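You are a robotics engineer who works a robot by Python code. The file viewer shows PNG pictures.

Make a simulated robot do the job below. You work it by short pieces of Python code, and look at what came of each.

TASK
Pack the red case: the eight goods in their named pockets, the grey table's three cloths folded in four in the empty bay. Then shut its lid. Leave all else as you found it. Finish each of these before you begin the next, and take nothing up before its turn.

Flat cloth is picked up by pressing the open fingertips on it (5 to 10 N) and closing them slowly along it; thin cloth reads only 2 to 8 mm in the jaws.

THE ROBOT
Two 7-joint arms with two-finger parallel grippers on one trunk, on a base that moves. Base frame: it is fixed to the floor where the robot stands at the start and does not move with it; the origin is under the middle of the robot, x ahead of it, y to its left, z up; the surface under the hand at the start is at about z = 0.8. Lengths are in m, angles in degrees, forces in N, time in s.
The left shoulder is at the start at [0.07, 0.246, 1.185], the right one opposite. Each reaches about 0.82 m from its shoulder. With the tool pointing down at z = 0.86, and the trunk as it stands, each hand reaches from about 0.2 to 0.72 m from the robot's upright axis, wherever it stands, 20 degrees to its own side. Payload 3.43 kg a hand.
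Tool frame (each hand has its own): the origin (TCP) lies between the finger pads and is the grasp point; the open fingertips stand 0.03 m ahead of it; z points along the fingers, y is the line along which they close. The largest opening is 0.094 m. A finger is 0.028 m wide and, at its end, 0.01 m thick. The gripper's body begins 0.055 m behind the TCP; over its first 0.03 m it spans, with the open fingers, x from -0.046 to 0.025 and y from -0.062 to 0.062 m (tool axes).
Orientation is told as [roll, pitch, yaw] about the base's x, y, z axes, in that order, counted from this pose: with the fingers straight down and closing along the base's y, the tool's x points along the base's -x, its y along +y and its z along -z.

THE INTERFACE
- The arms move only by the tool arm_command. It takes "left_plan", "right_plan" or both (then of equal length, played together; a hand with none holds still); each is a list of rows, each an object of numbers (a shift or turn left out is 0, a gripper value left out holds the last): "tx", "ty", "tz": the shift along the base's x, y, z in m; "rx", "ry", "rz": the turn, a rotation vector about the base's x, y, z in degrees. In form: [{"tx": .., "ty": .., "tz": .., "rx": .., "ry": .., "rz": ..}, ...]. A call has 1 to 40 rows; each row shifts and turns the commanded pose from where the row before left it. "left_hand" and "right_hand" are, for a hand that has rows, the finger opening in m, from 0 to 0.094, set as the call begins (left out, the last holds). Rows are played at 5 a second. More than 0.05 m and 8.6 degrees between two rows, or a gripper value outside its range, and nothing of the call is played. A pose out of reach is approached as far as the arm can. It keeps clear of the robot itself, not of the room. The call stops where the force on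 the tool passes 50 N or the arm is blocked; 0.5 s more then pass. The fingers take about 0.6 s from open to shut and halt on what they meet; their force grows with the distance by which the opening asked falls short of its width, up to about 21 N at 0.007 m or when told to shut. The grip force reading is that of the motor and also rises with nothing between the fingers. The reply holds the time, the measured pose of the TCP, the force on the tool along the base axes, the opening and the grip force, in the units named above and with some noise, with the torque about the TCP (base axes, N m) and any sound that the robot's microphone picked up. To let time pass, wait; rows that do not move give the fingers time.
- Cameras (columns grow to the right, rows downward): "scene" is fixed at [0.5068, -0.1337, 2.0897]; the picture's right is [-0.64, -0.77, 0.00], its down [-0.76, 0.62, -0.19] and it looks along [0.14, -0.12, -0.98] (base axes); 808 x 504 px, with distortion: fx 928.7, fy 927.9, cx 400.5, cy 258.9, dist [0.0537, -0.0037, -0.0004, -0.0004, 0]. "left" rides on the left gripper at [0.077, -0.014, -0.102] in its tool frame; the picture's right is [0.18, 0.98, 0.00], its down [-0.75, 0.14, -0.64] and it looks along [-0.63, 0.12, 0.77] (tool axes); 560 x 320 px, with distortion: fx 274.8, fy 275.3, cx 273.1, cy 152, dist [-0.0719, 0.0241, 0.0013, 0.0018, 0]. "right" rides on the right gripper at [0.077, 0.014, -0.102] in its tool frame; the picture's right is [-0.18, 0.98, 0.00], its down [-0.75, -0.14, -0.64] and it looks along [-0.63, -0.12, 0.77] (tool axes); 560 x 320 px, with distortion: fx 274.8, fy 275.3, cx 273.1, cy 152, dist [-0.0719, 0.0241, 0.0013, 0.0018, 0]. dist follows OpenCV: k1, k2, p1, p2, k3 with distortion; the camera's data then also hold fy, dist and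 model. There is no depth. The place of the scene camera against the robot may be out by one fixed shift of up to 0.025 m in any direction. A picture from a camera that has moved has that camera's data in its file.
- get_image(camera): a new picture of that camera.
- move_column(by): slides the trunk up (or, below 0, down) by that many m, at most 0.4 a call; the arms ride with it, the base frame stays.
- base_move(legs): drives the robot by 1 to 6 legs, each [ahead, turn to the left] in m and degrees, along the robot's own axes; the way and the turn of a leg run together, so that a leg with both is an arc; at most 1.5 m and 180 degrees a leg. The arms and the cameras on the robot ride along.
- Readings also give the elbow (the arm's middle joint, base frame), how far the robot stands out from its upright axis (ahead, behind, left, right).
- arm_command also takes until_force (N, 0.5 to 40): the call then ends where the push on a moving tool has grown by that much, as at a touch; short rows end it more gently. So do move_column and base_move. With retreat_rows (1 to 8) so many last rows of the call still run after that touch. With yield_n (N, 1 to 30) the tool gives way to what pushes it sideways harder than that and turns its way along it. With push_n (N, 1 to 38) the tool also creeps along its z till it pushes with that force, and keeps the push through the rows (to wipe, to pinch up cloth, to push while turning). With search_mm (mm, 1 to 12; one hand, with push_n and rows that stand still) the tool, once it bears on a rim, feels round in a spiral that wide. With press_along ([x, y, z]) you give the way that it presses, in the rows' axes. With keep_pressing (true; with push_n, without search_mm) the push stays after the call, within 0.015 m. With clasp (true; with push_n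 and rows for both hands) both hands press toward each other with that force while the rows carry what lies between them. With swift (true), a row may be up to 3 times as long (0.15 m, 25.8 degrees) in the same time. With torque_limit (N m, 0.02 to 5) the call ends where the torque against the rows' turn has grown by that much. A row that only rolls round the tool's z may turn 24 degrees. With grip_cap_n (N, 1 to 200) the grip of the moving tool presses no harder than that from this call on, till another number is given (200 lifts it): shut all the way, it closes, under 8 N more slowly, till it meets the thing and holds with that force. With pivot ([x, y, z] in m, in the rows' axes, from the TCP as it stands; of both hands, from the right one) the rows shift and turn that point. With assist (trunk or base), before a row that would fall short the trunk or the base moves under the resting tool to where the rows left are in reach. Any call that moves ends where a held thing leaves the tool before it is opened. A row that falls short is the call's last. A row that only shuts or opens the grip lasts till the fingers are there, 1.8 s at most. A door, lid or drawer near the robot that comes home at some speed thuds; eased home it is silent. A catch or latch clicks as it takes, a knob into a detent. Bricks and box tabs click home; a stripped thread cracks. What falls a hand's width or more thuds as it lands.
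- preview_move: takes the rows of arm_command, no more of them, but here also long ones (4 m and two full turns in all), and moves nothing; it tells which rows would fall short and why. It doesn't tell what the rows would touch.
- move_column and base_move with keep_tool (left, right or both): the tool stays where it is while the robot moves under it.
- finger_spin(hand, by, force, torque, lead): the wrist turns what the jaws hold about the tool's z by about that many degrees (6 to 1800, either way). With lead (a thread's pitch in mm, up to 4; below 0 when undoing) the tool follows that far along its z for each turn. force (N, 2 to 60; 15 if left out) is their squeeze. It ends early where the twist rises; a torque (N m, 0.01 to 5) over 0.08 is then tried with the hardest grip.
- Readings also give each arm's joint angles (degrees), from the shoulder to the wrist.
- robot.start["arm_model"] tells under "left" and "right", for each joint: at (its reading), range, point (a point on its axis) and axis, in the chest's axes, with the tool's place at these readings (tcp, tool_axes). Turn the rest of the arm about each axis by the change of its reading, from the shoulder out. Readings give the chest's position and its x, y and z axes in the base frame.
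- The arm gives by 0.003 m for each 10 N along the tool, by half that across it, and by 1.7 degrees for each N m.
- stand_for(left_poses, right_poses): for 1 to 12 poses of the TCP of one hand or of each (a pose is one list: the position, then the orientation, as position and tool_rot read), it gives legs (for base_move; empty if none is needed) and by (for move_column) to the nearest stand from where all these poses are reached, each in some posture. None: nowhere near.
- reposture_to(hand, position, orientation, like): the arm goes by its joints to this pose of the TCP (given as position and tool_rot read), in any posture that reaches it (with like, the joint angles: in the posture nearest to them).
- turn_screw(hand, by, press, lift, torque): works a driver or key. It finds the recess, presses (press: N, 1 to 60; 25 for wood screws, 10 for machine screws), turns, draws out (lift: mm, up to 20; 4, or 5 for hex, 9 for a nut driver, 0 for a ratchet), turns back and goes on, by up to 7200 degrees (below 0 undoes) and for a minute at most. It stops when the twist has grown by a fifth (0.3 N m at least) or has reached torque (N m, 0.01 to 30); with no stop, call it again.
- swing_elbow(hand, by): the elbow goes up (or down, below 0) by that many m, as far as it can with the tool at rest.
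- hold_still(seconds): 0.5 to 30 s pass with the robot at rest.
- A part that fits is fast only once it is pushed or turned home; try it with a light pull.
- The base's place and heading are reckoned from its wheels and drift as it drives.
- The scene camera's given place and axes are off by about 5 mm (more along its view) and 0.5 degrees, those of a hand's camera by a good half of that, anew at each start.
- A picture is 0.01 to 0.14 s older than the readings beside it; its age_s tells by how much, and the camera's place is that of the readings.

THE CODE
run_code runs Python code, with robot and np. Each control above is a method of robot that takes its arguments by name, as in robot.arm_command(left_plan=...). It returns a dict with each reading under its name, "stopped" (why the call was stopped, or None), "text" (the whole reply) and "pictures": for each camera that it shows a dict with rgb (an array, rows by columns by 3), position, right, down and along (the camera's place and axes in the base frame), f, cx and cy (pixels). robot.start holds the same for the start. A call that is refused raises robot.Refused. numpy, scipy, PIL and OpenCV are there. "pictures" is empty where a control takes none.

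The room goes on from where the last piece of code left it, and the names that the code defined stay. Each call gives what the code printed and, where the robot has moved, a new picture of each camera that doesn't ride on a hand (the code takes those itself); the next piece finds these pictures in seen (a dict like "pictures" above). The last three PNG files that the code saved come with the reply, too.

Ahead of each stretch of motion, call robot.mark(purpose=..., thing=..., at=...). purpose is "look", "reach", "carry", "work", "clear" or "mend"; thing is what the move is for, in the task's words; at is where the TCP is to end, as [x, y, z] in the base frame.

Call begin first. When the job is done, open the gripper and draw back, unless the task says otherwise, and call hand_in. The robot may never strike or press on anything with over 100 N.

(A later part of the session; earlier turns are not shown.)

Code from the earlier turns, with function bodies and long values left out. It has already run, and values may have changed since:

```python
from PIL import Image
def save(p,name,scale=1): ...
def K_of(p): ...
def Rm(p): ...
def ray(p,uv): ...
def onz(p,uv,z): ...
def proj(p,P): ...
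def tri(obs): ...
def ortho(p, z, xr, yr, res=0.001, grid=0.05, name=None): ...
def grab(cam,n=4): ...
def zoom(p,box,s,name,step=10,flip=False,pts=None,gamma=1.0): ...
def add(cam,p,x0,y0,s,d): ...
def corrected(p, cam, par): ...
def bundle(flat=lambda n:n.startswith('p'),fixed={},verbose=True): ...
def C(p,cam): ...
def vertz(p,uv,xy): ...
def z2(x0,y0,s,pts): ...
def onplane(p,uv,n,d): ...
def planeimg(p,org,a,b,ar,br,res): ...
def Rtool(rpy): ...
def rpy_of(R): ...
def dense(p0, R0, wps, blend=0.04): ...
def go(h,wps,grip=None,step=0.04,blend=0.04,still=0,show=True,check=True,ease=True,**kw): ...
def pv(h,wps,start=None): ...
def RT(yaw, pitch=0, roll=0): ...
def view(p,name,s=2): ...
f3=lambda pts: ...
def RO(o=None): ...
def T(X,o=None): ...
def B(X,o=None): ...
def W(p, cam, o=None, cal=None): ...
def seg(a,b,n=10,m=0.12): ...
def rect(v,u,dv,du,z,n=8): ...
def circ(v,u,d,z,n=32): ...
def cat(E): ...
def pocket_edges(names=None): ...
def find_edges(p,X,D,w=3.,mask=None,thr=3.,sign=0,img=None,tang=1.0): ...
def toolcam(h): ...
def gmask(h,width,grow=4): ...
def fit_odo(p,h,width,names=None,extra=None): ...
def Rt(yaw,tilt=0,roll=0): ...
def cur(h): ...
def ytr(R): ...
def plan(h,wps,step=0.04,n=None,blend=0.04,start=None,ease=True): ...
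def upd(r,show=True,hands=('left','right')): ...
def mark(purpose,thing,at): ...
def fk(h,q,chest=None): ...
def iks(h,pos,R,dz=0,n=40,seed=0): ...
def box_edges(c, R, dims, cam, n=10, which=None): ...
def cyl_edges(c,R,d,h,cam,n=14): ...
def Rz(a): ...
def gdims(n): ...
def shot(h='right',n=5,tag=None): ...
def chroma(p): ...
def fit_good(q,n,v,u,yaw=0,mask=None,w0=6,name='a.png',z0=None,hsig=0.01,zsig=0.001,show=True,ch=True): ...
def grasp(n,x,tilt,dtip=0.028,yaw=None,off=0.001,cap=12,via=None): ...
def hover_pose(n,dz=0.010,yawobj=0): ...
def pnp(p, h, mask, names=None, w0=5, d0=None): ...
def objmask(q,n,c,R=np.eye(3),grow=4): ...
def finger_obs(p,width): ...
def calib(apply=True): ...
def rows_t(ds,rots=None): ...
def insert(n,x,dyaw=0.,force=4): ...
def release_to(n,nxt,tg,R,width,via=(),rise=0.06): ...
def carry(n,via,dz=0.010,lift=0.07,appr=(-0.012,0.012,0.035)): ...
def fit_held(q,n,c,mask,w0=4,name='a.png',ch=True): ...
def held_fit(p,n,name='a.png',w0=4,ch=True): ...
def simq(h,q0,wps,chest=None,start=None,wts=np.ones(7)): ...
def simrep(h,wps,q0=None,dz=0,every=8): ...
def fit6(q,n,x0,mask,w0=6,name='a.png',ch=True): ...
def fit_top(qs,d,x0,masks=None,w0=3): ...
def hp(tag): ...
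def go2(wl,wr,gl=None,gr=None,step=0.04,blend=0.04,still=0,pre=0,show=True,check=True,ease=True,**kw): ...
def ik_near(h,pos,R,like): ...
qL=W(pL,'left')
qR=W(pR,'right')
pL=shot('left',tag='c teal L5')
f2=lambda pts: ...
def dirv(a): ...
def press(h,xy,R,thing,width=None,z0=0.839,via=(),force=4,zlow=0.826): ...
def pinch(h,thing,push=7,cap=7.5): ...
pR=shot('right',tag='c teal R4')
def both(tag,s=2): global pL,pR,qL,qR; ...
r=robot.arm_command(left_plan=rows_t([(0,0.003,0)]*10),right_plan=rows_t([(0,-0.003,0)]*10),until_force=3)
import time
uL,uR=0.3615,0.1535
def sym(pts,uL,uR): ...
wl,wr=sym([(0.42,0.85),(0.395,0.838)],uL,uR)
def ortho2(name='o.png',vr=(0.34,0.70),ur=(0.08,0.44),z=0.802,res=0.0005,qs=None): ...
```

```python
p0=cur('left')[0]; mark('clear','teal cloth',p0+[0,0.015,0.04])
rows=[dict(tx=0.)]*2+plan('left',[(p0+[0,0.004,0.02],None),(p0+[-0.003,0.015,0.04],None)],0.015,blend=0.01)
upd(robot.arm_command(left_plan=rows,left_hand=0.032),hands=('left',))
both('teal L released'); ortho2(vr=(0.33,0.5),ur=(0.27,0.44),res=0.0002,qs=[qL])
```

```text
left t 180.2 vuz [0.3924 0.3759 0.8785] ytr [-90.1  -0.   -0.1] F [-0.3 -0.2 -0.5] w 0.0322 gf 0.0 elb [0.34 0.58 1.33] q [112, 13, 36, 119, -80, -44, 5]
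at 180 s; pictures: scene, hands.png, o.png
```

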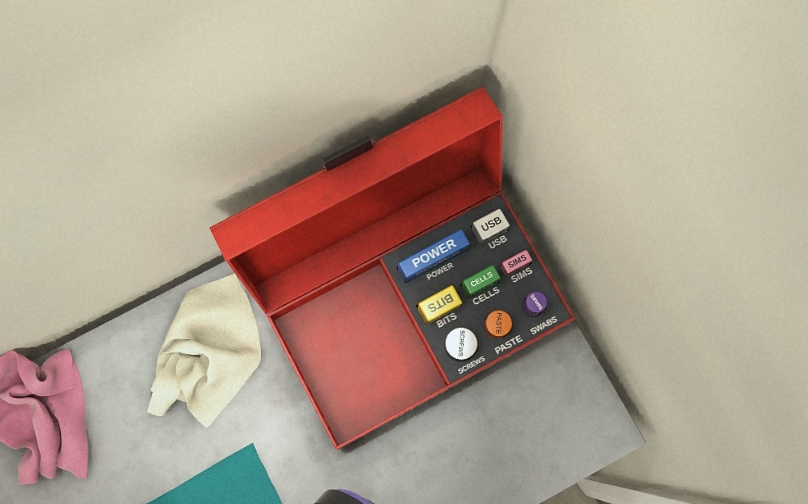

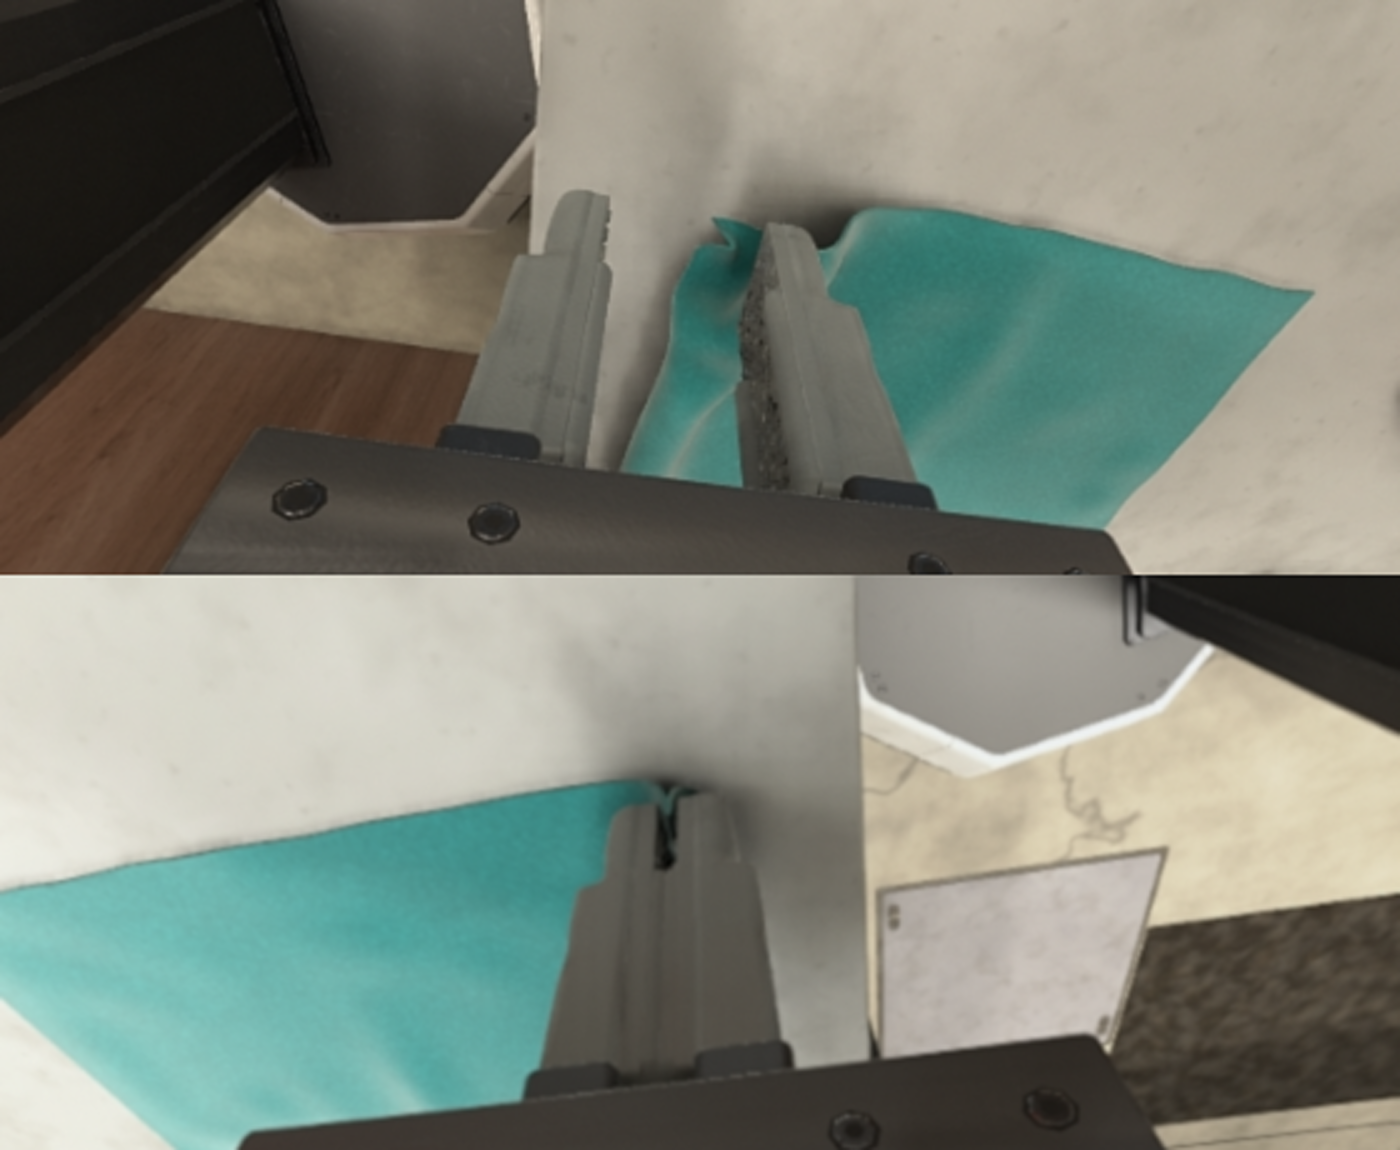

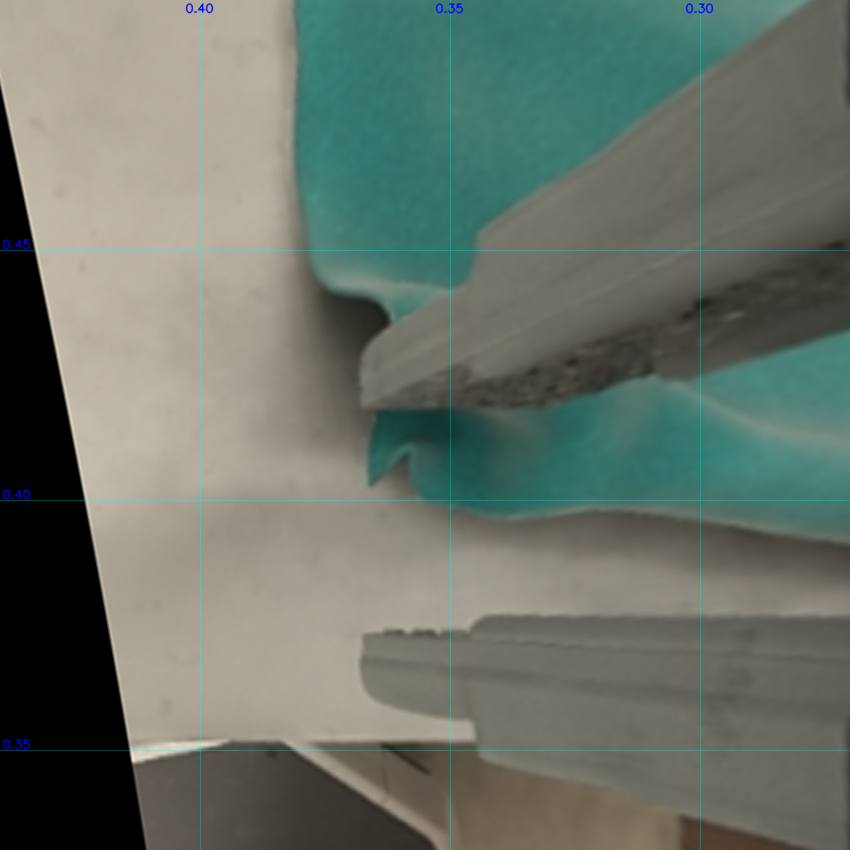

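```python
press('left',(0.400,0.353),Rt(-90),'teal cloth',width=0.003,z0=0.838,force=3)
mark('work','teal cloth',cur('left')[0]+[-0.036,0.01,0])
upd(robot.arm_command(left_plan=rows_t([(0,0,0)]*2+[(-0.006,0.0017,0)]*6),push_n=3),hands=('left',))
p0=cur('left')[0]; tg=np.array([0.385,0.366,0.852]); mark('reach','teal cloth',tg)
go('left',[(p0+[0,0,0.012],None),(tg,None)],grip=0.03,step=0.012,blend=0.008)
both('teal L flat'); ortho2(vr=(0.33,0.5),ur=(0.27,0.44),res=0.0002,qs=[qL])
```

```text
left touch [0.4004 0.353  0.8312] [0.1, 0.3, 0.6]
left t 185.3 vuz [0.3648 0.3631 0.8309] ytr [-89.7   0.3   0.3] F [ 1.  -2.3  2.5] w 0.003 gf 0.0 elb [0.36 0.55 1.3 ] q [106, 7, 33, 118, -94, -40, 19]
left t 186.6 vuz [0.3832 0.3658 0.8508] ytr [-89.7  -0.1   0.5] F [ 0.1 -0.1 -0.5] w 0.03 gf 0.0 elb [0.36 0.56 1.32] q [109, 8, 34, 118, -87, -41, 13]
at 187 s; pictures: scene, hands.png, o.png
```

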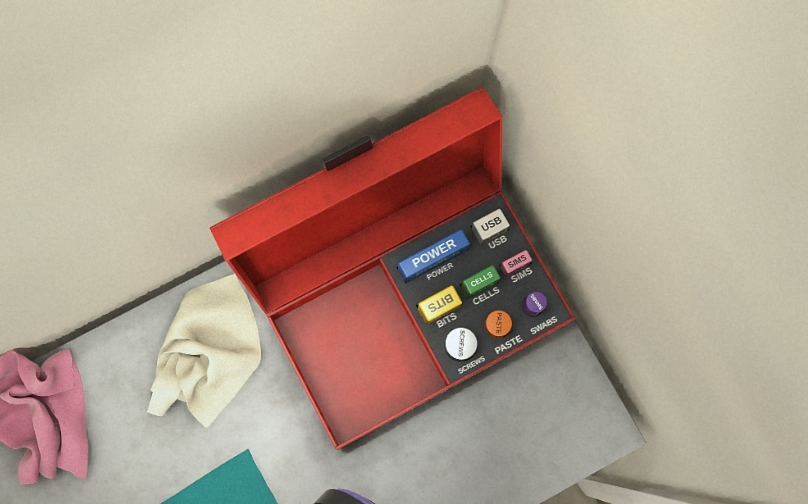

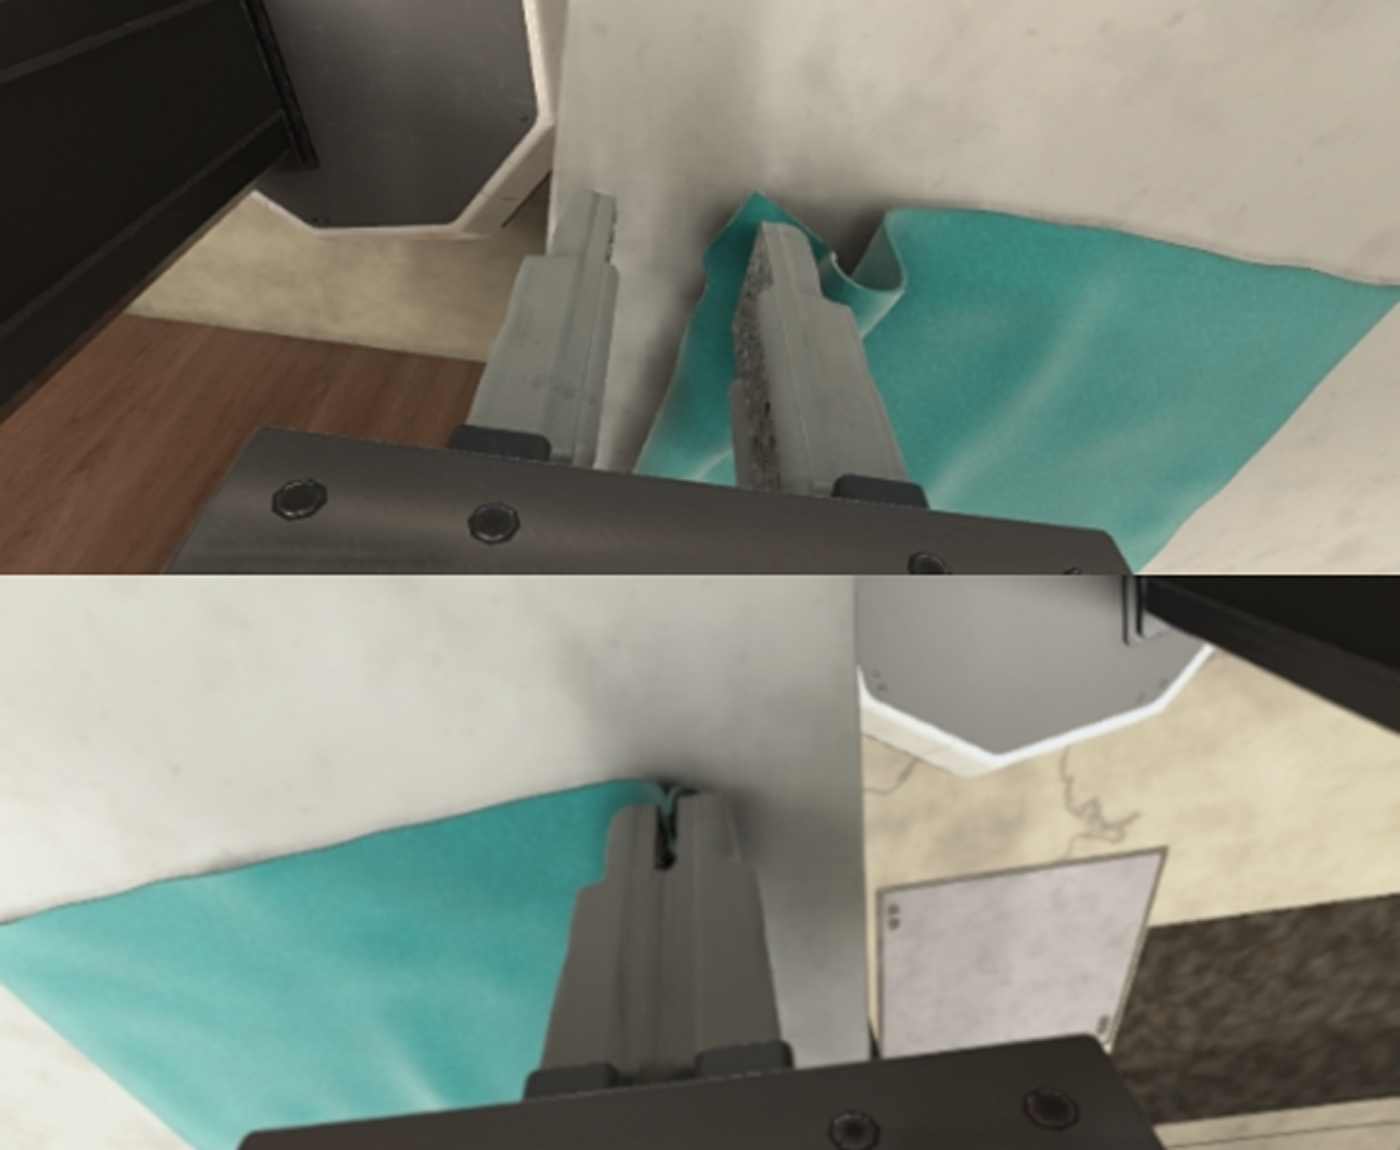

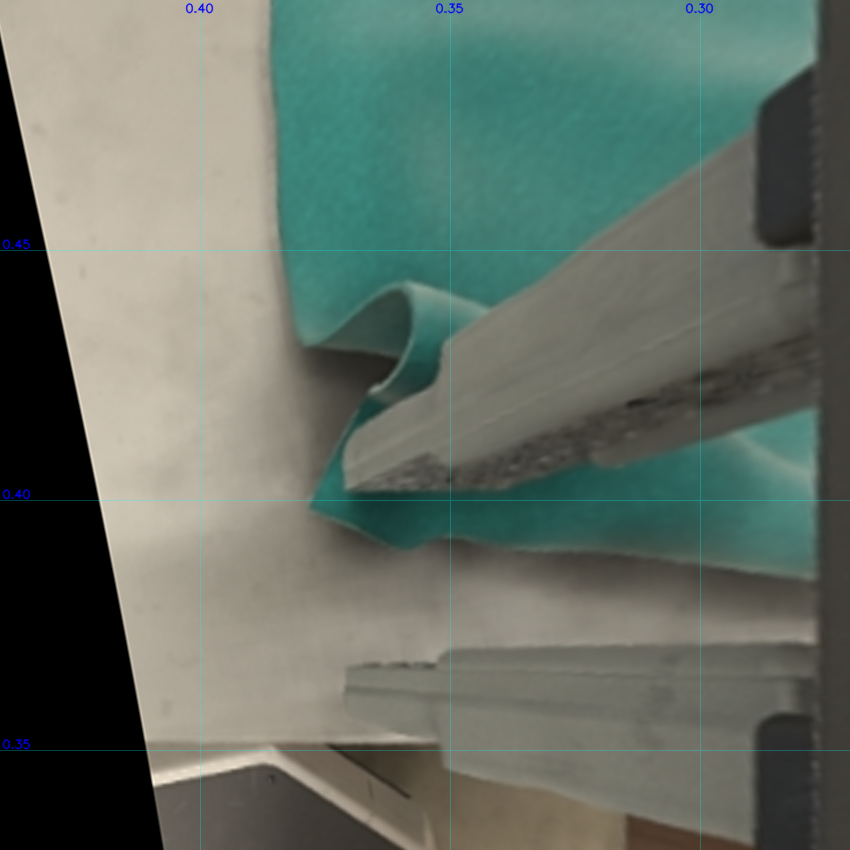

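```python
press('left',(0.4065,0.357),Rt(-90),'teal cloth',width=0.024,z0=0.838)
pL=shot('left',tag='c'); zoom(pL,(150,20,400,210),3.2,'a.png',gamma=0.7,step=20)
pinch('left','teal cloth')
pL=shot('left',tag='c'); zoom(pL,(150,20,400,210),3.2,'b.png',gamma=0.7,step=20);
```

```text
left touch [0.4078 0.3572 0.831 ] [-0.5, 0.6, 0.9]
left t 190.4 vuz [0.4077 0.3572 0.8305] ytr [-90.1   0.2   0.1] F [-1.1  0.8  6.3] w 0.0237 gf 0.1 elb [0.36 0.55 1.29] q [104, 6, 35, 110, -82, -41, 6]
left t 193.0 vuz [0.4082 0.3569 0.8305] ytr [-90.4  -0.   -0.1] F [0.7 0.4 5.8] w 0.0026 gf 8.9 elb [0.36 0.55 1.29] q [104, 6, 35, 109, -82, -41, 5]
at 193 s; pictures: scene, a.png, b.png
```

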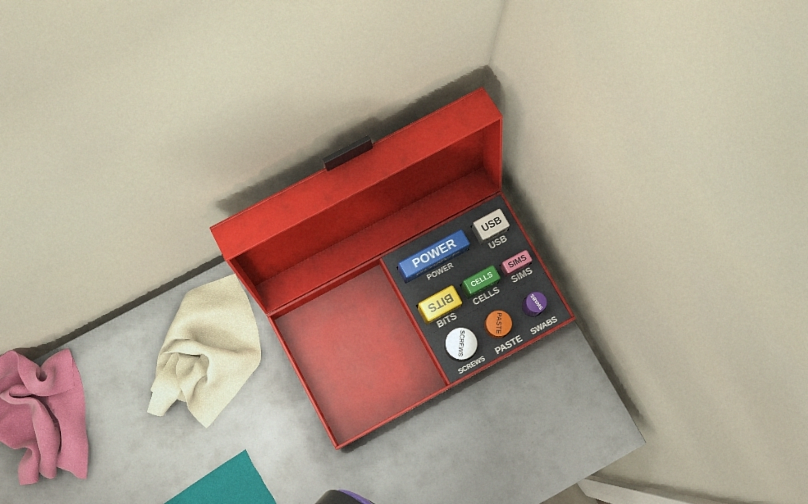

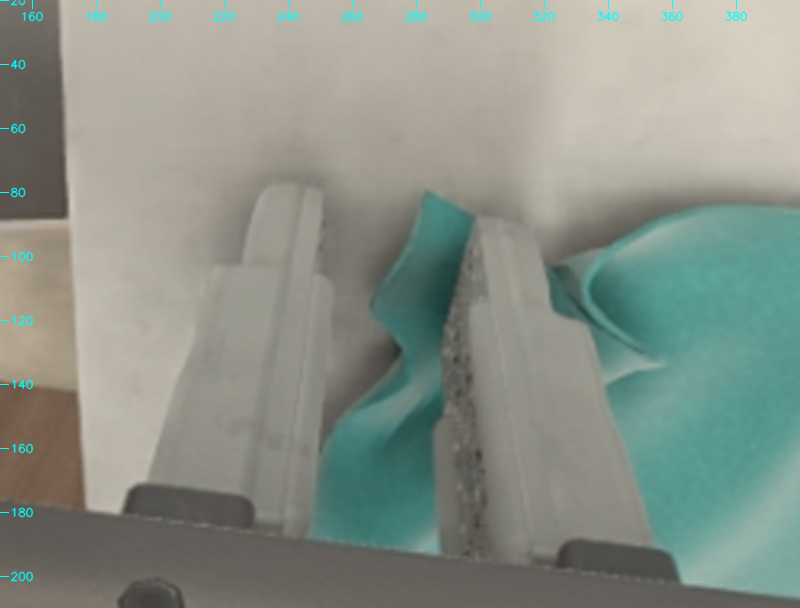

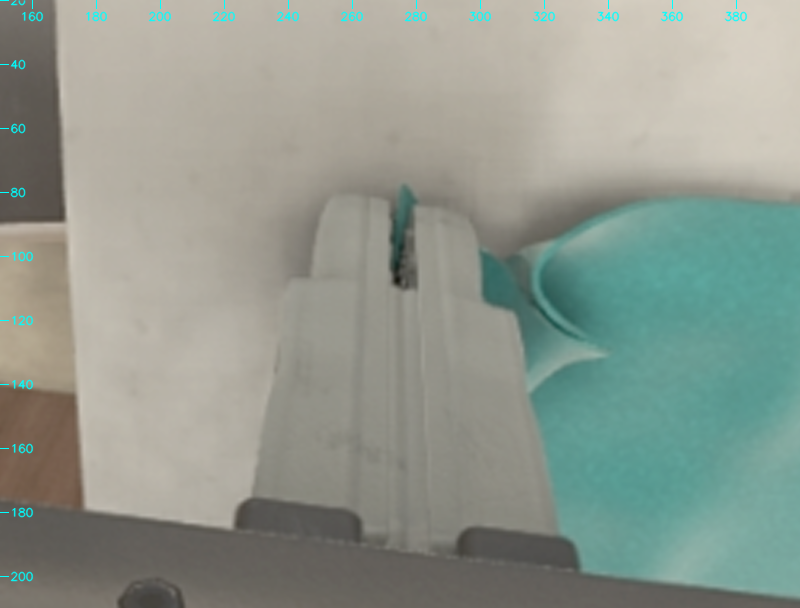

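```python
uL,uR=0.366,0.153
dl=0.022
def sym(pts,uL,uR,dzl=0,dvl=0): return [([v+dvl,uL,z+dzl],Rt(-90)) for v,z in pts],[([v,uR,z],Rt(90)) for v,z in pts]
wl=[([0.415,0.360,0.88],Rt(-90)),([0.49,0.363,0.97+dl],None),([0.475,uL,1.068+dl],None)]
wr=[([0.415,0.153,0.87],Rt(90)),([0.49,0.153,0.97],None),([0.475,uR,1.068],None)]
simrep('right',wr,every=33); simrep('left',wl,every=33)
mark('work','teal cloth',wr[-1][0])
go2(wl,wr,step=0.025,still=2)
time.sleep(2.0)
both('teal hang3')
```

```text
[ 114.    3.   22.  126. -106.  -27.   50.] [0.46 0.04 1.34]
[131.  17.  26. 124. -60. -38.   4.] [ 0.43 -0.03  1.41]
[148.  28.  33. 128. -38. -59.  -2.] [ 0.37 -0.1   1.45]
[148.  28.  33. 128. -38. -59.  -2.] [ 0.37 -0.1   1.45]
min elbow u [ 0.368 -0.096  1.455]
[104.   6.  35. 109. -81. -41.   5.] [0.36 0.55 1.29]
[118.  15.  45. 110. -56. -57. -10.] [0.33 0.58 1.36]
[131.  22.  53. 110. -36. -74. -14.] [0.28 0.6  1.42]
[131.  22.  53. 110. -36. -74. -14.] [0.28 0.6  1.42]
min elbow u [0.362 0.546 1.294]
left t 196.3 vuz [0.4735 0.3661 1.0875] ytr [-89.9   0.1  -0.1] F [-0.1 -2.3 -1.2] w 0.0026 gf 9.1 elb [0.28 0.6  1.42] q [132, 22, 52, 111, -36, -74, -14]
right t 196.3 vuz [0.4749 0.1538 1.0684] ytr [89.8 -0.   0. ] F [-0.9  1.5 -0.8] w 0.0026 gf 10.1 elb [ 0.37 -0.09  1.46] q [149, 28, 33, 128, -37, -59, -3]
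at 199 s; pictures: scene, hands.png
```

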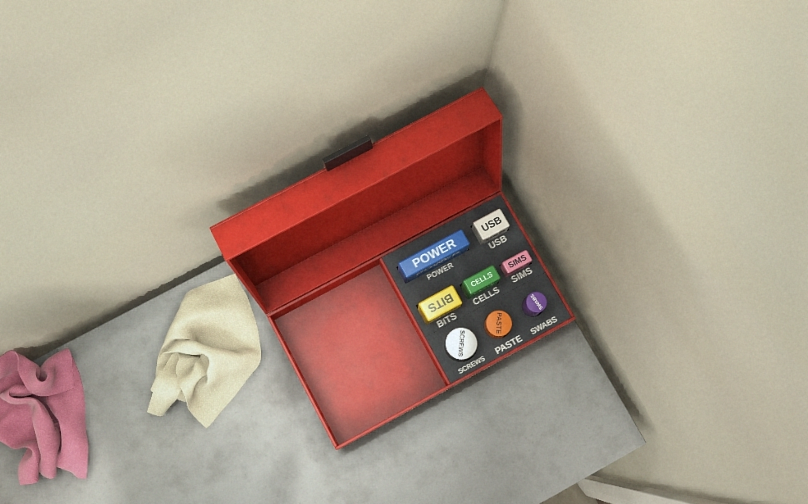

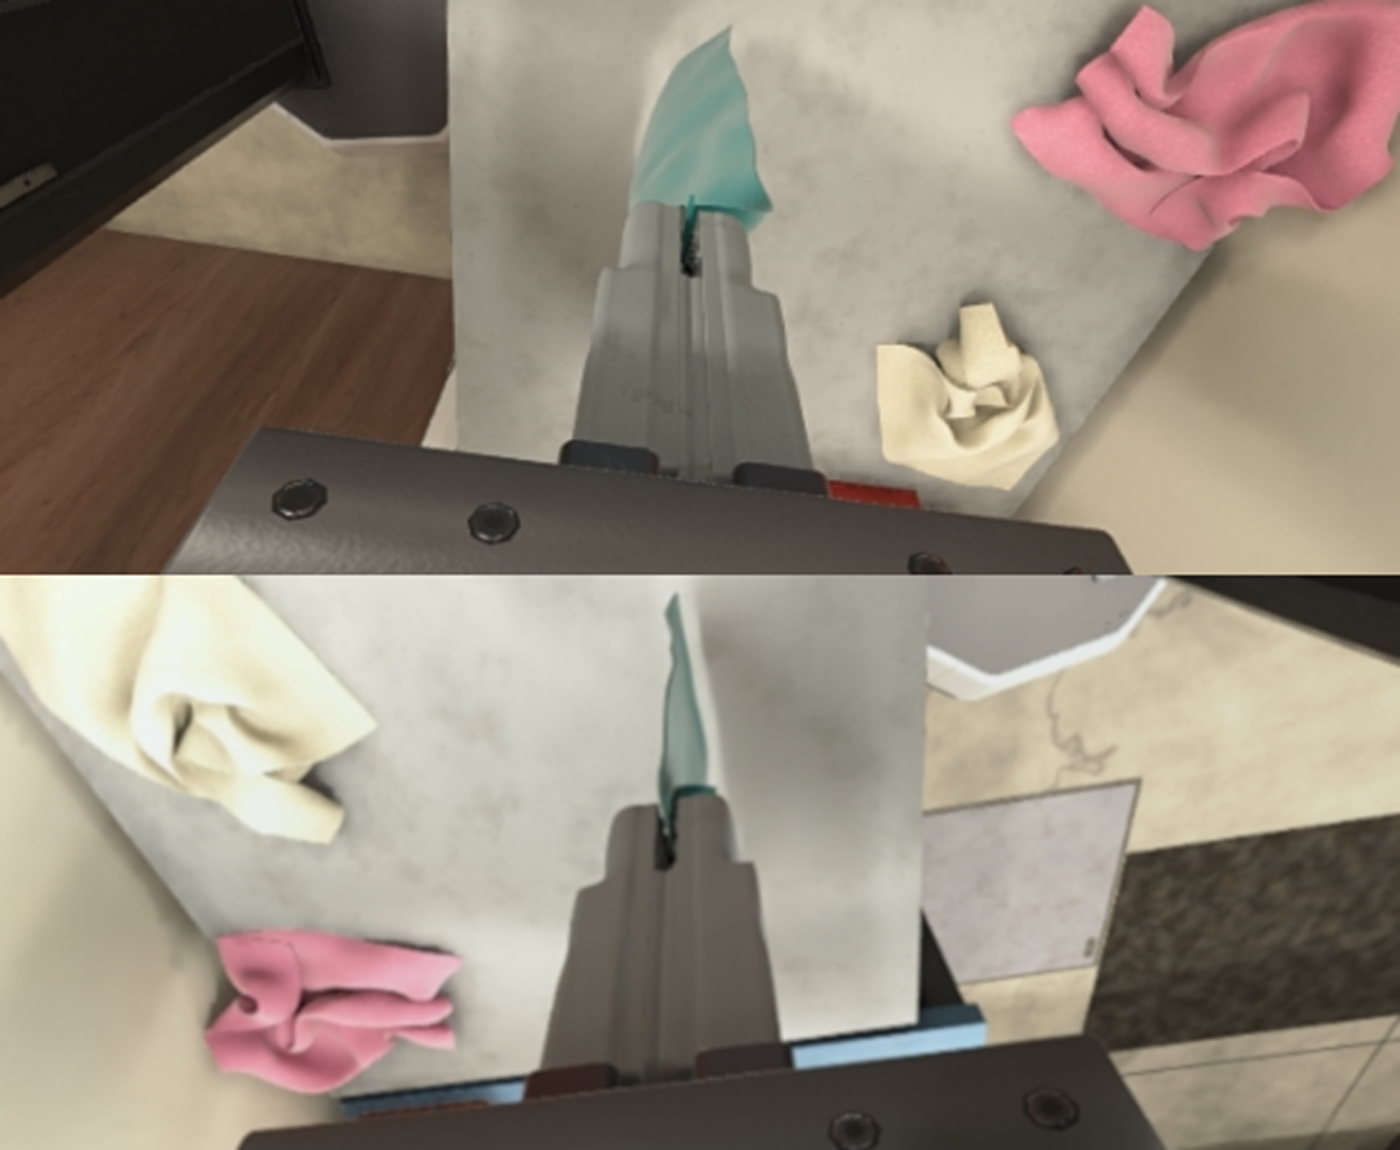

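```python
uL=0.3645
wl,wr=sym([(0.495,1.04),(0.617,0.922)],uL,uR,dzl=dl)
mark('work','teal cloth',wr[-1][0])
go2(wl,wr,step=0.016,blend=0.015)
both('teal half'); ortho2(vr=(0.40,0.70))
```

```text
left t 202.3 vuz [0.6177 0.3647 0.9441] ytr [-89.9   0.1  -0.1] F [-0.4 -2.4 -0.6] w 0.0026 gf 8.5 elb [0.37 0.53 1.28] q [101, 4, 50, 66, -40, -72, -32]
right t 202.3 vuz [0.6168 0.153  0.9223] ytr [90.3  0.2  0.1] F [-0.7  1.8  0.1] w 0.0026 gf 10.2 elb [ 0.46 -0.04  1.34] q [114, 21, 32, 92, -45, -53, -19]
at 202 s; pictures: scene, hands.png, o.png
```

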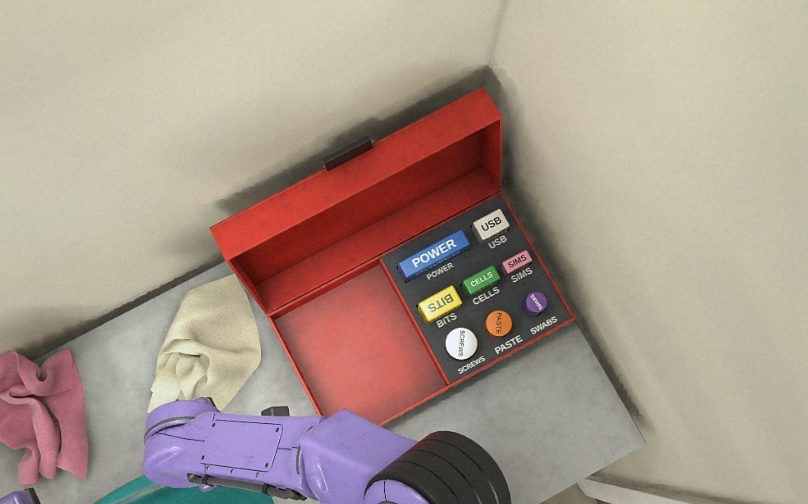

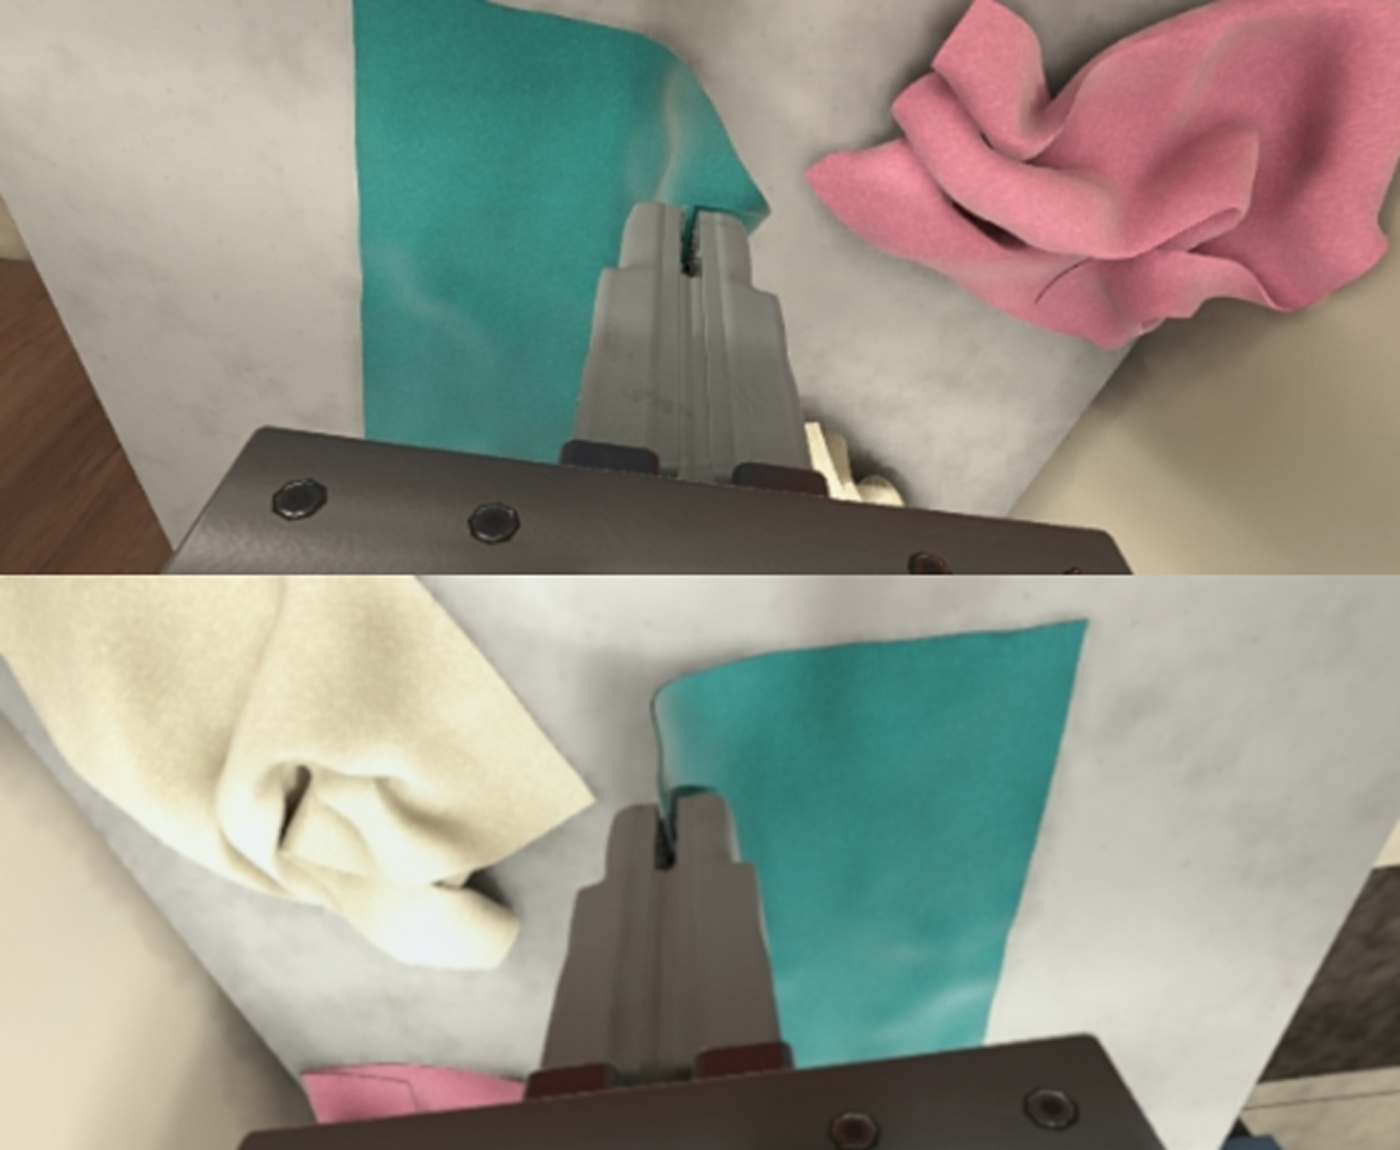

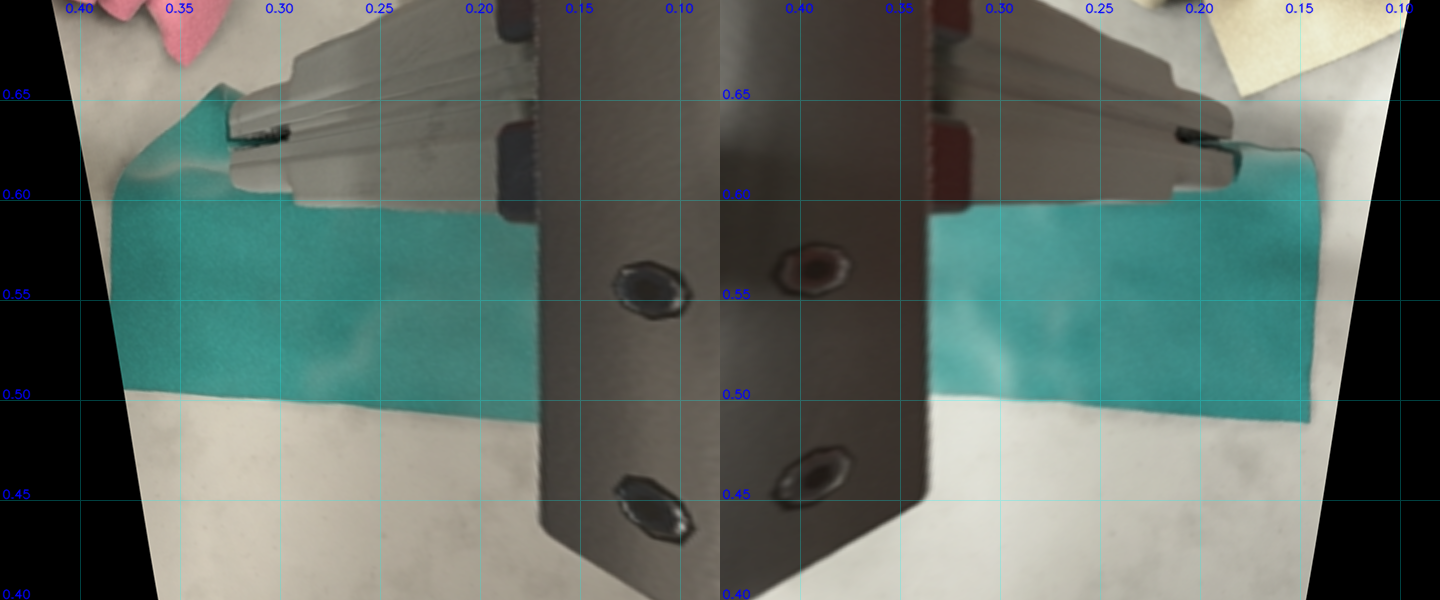

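```python
wr=[([0.575,0.156,0.888],Rt(88)),([0.528,0.1605,0.845],Rt(86)),([0.523,0.161,0.837],None)]
wl=[([0.572,0.367,0.901],Rt(-92)),([0.523,0.371,0.846],Rt(-94)),([0.518,0.3715,0.837],None)]
mark('work','teal cloth',wr[-1][0])
go2(wl,wr,step=0.013,blend=0.012)
both('teal fold1'); ortho2(vr=(0.42,0.67))
```

```text
left t 205.5 vuz [0.518  0.3719 0.8368] ytr [-93.8   0.1   0.2] F [ 0.2 -1.1  0. ] w 0.0026 gf 8.7 elb [0.36 0.55 1.26] q [98, 8, 41, 87, -61, -50, -24]
right t 205.5 vuz [0.5233 0.1607 0.836 ] ytr [86.1 -0.3  0.3] F [-0.9  1.1 -0.1] w 0.0026 gf 10.3 elb [0.47 0.01 1.32] q [111, 10, 23, 103, -61, -31, 0]
at 206 s; pictures: scene, hands.png, o.png
```

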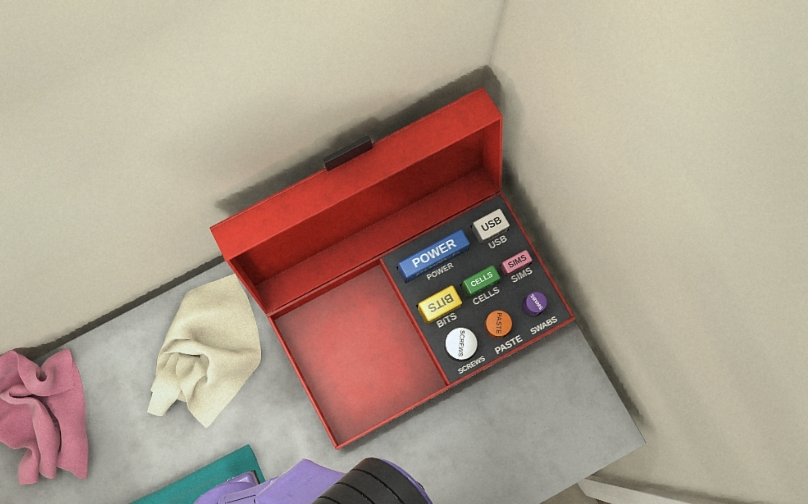

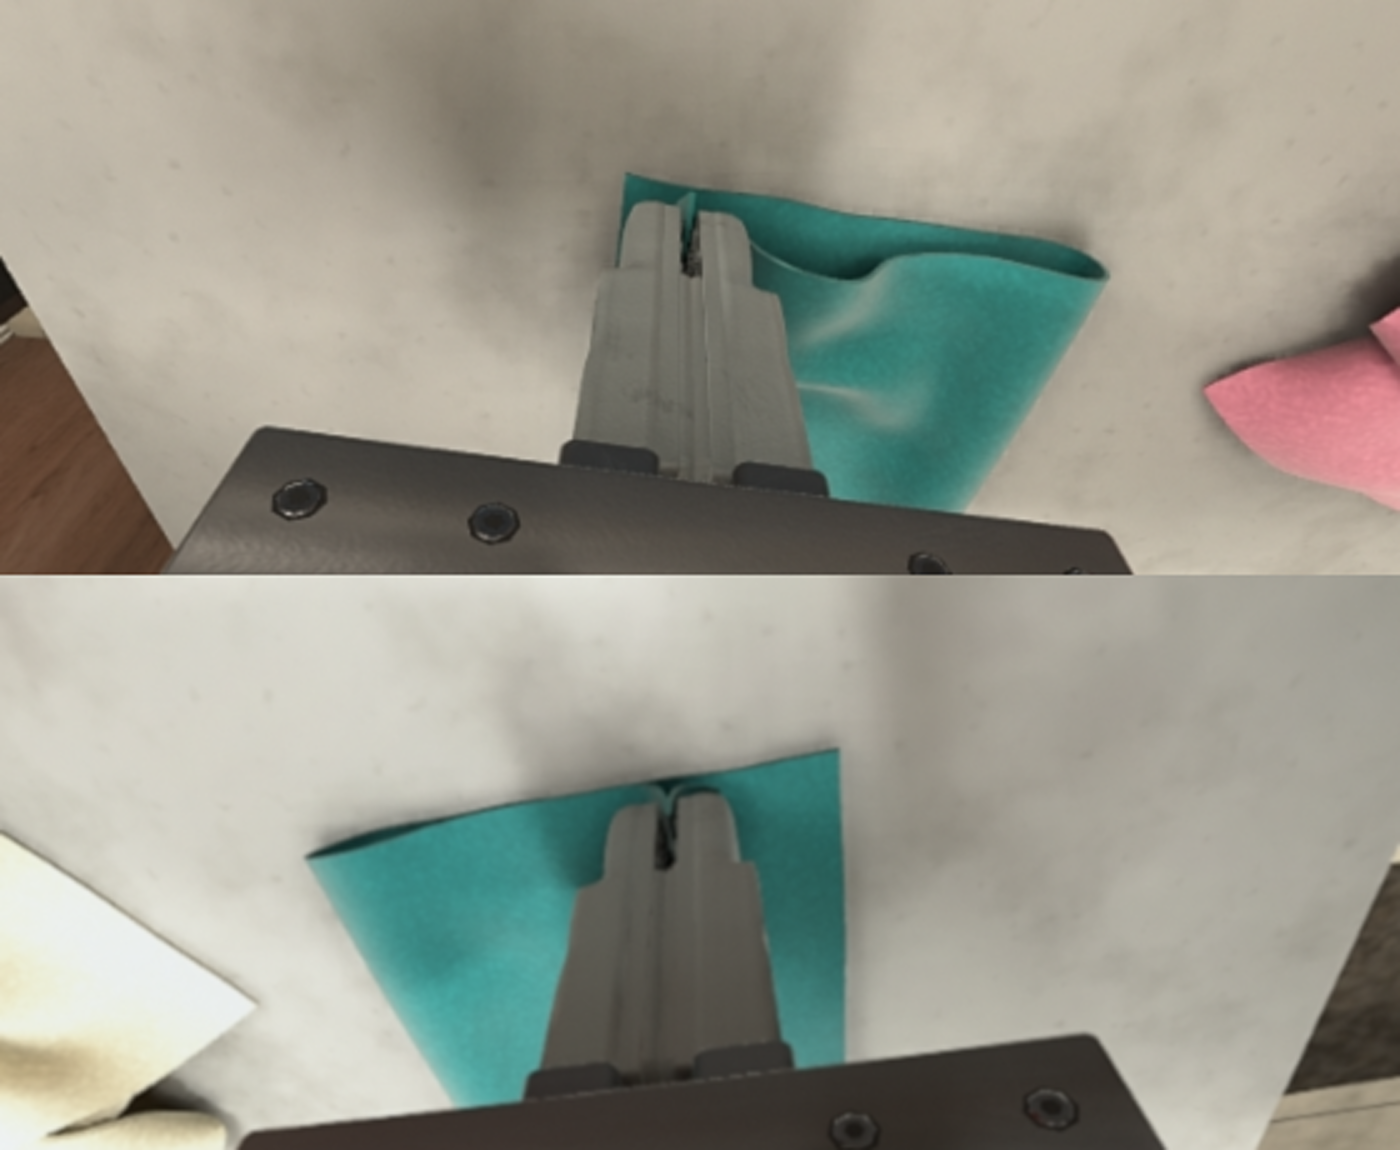

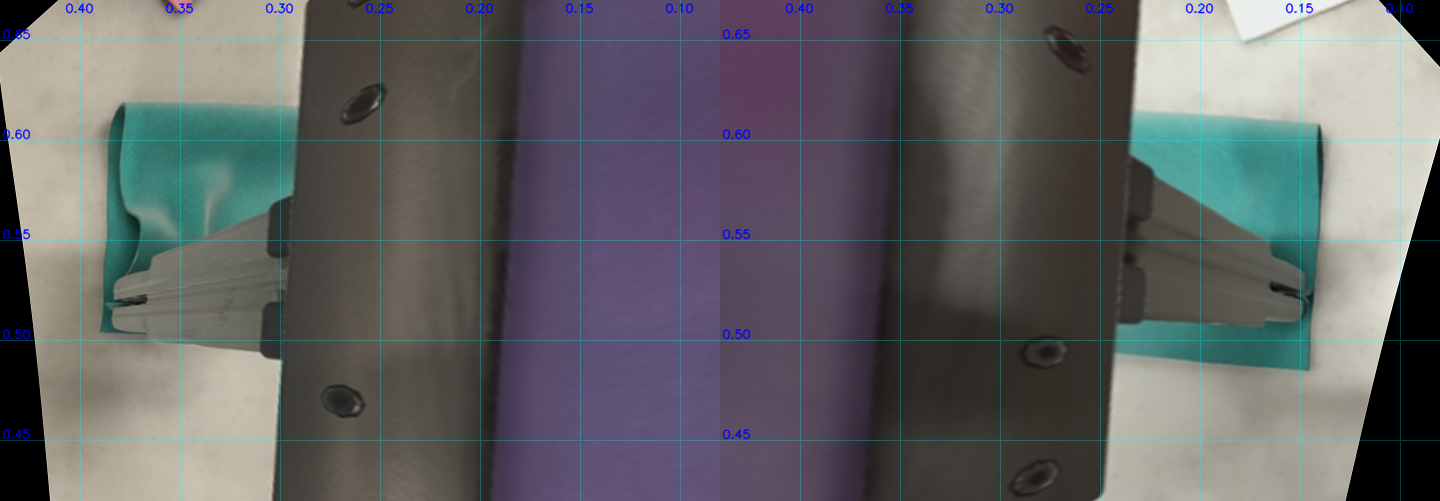

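```python
mark('clear','teal cloth',cur('right')[0]+[-0.012,0,0.04])
a=dict(left_plan=rows_t([(-0.004,0,0),(-0.004,0,0),(-0.002,0,0.002),(0,0,0.01),(0,0.003,0.015),(0,0.003,0.012),(0,0,0.004)]),
       right_plan=rows_t([(-0.004,0,-0.001),(-0.004,0,0),(-0.003,0,0.002),(-0.001,0,0.01),(0,-0.003,0.015),(0,-0.003,0.013),(0,0,0.004)]))
upd(robot.arm_command(**a,left_hand=0.022,right_hand=0.03))
time.sleep(0.5)
both('teal fold1 rel'); ortho2(vr=(0.42,0.67))
```

```text
left t 207.4 vuz [0.5085 0.3781 0.8797] ytr [-93.8   0.1   0.2] F [-0.4  0.1 -0.4] w 0.0215 gf 0.0 elb [0.36 0.57 1.3 ] q [105, 11, 41, 95, -60, -52, -22]
right t 207.4 vuz [0.5117 0.1547 0.8787] ytr [86.2 -0.2  0.3] F [-0.5 -0.4 -0.9] w 0.0296 gf 0.0 elb [ 0.45 -0.    1.36] q [119, 12, 23, 111, -60, -32, 1]
at 207 s; pictures: scene, hands.png, o.png
```

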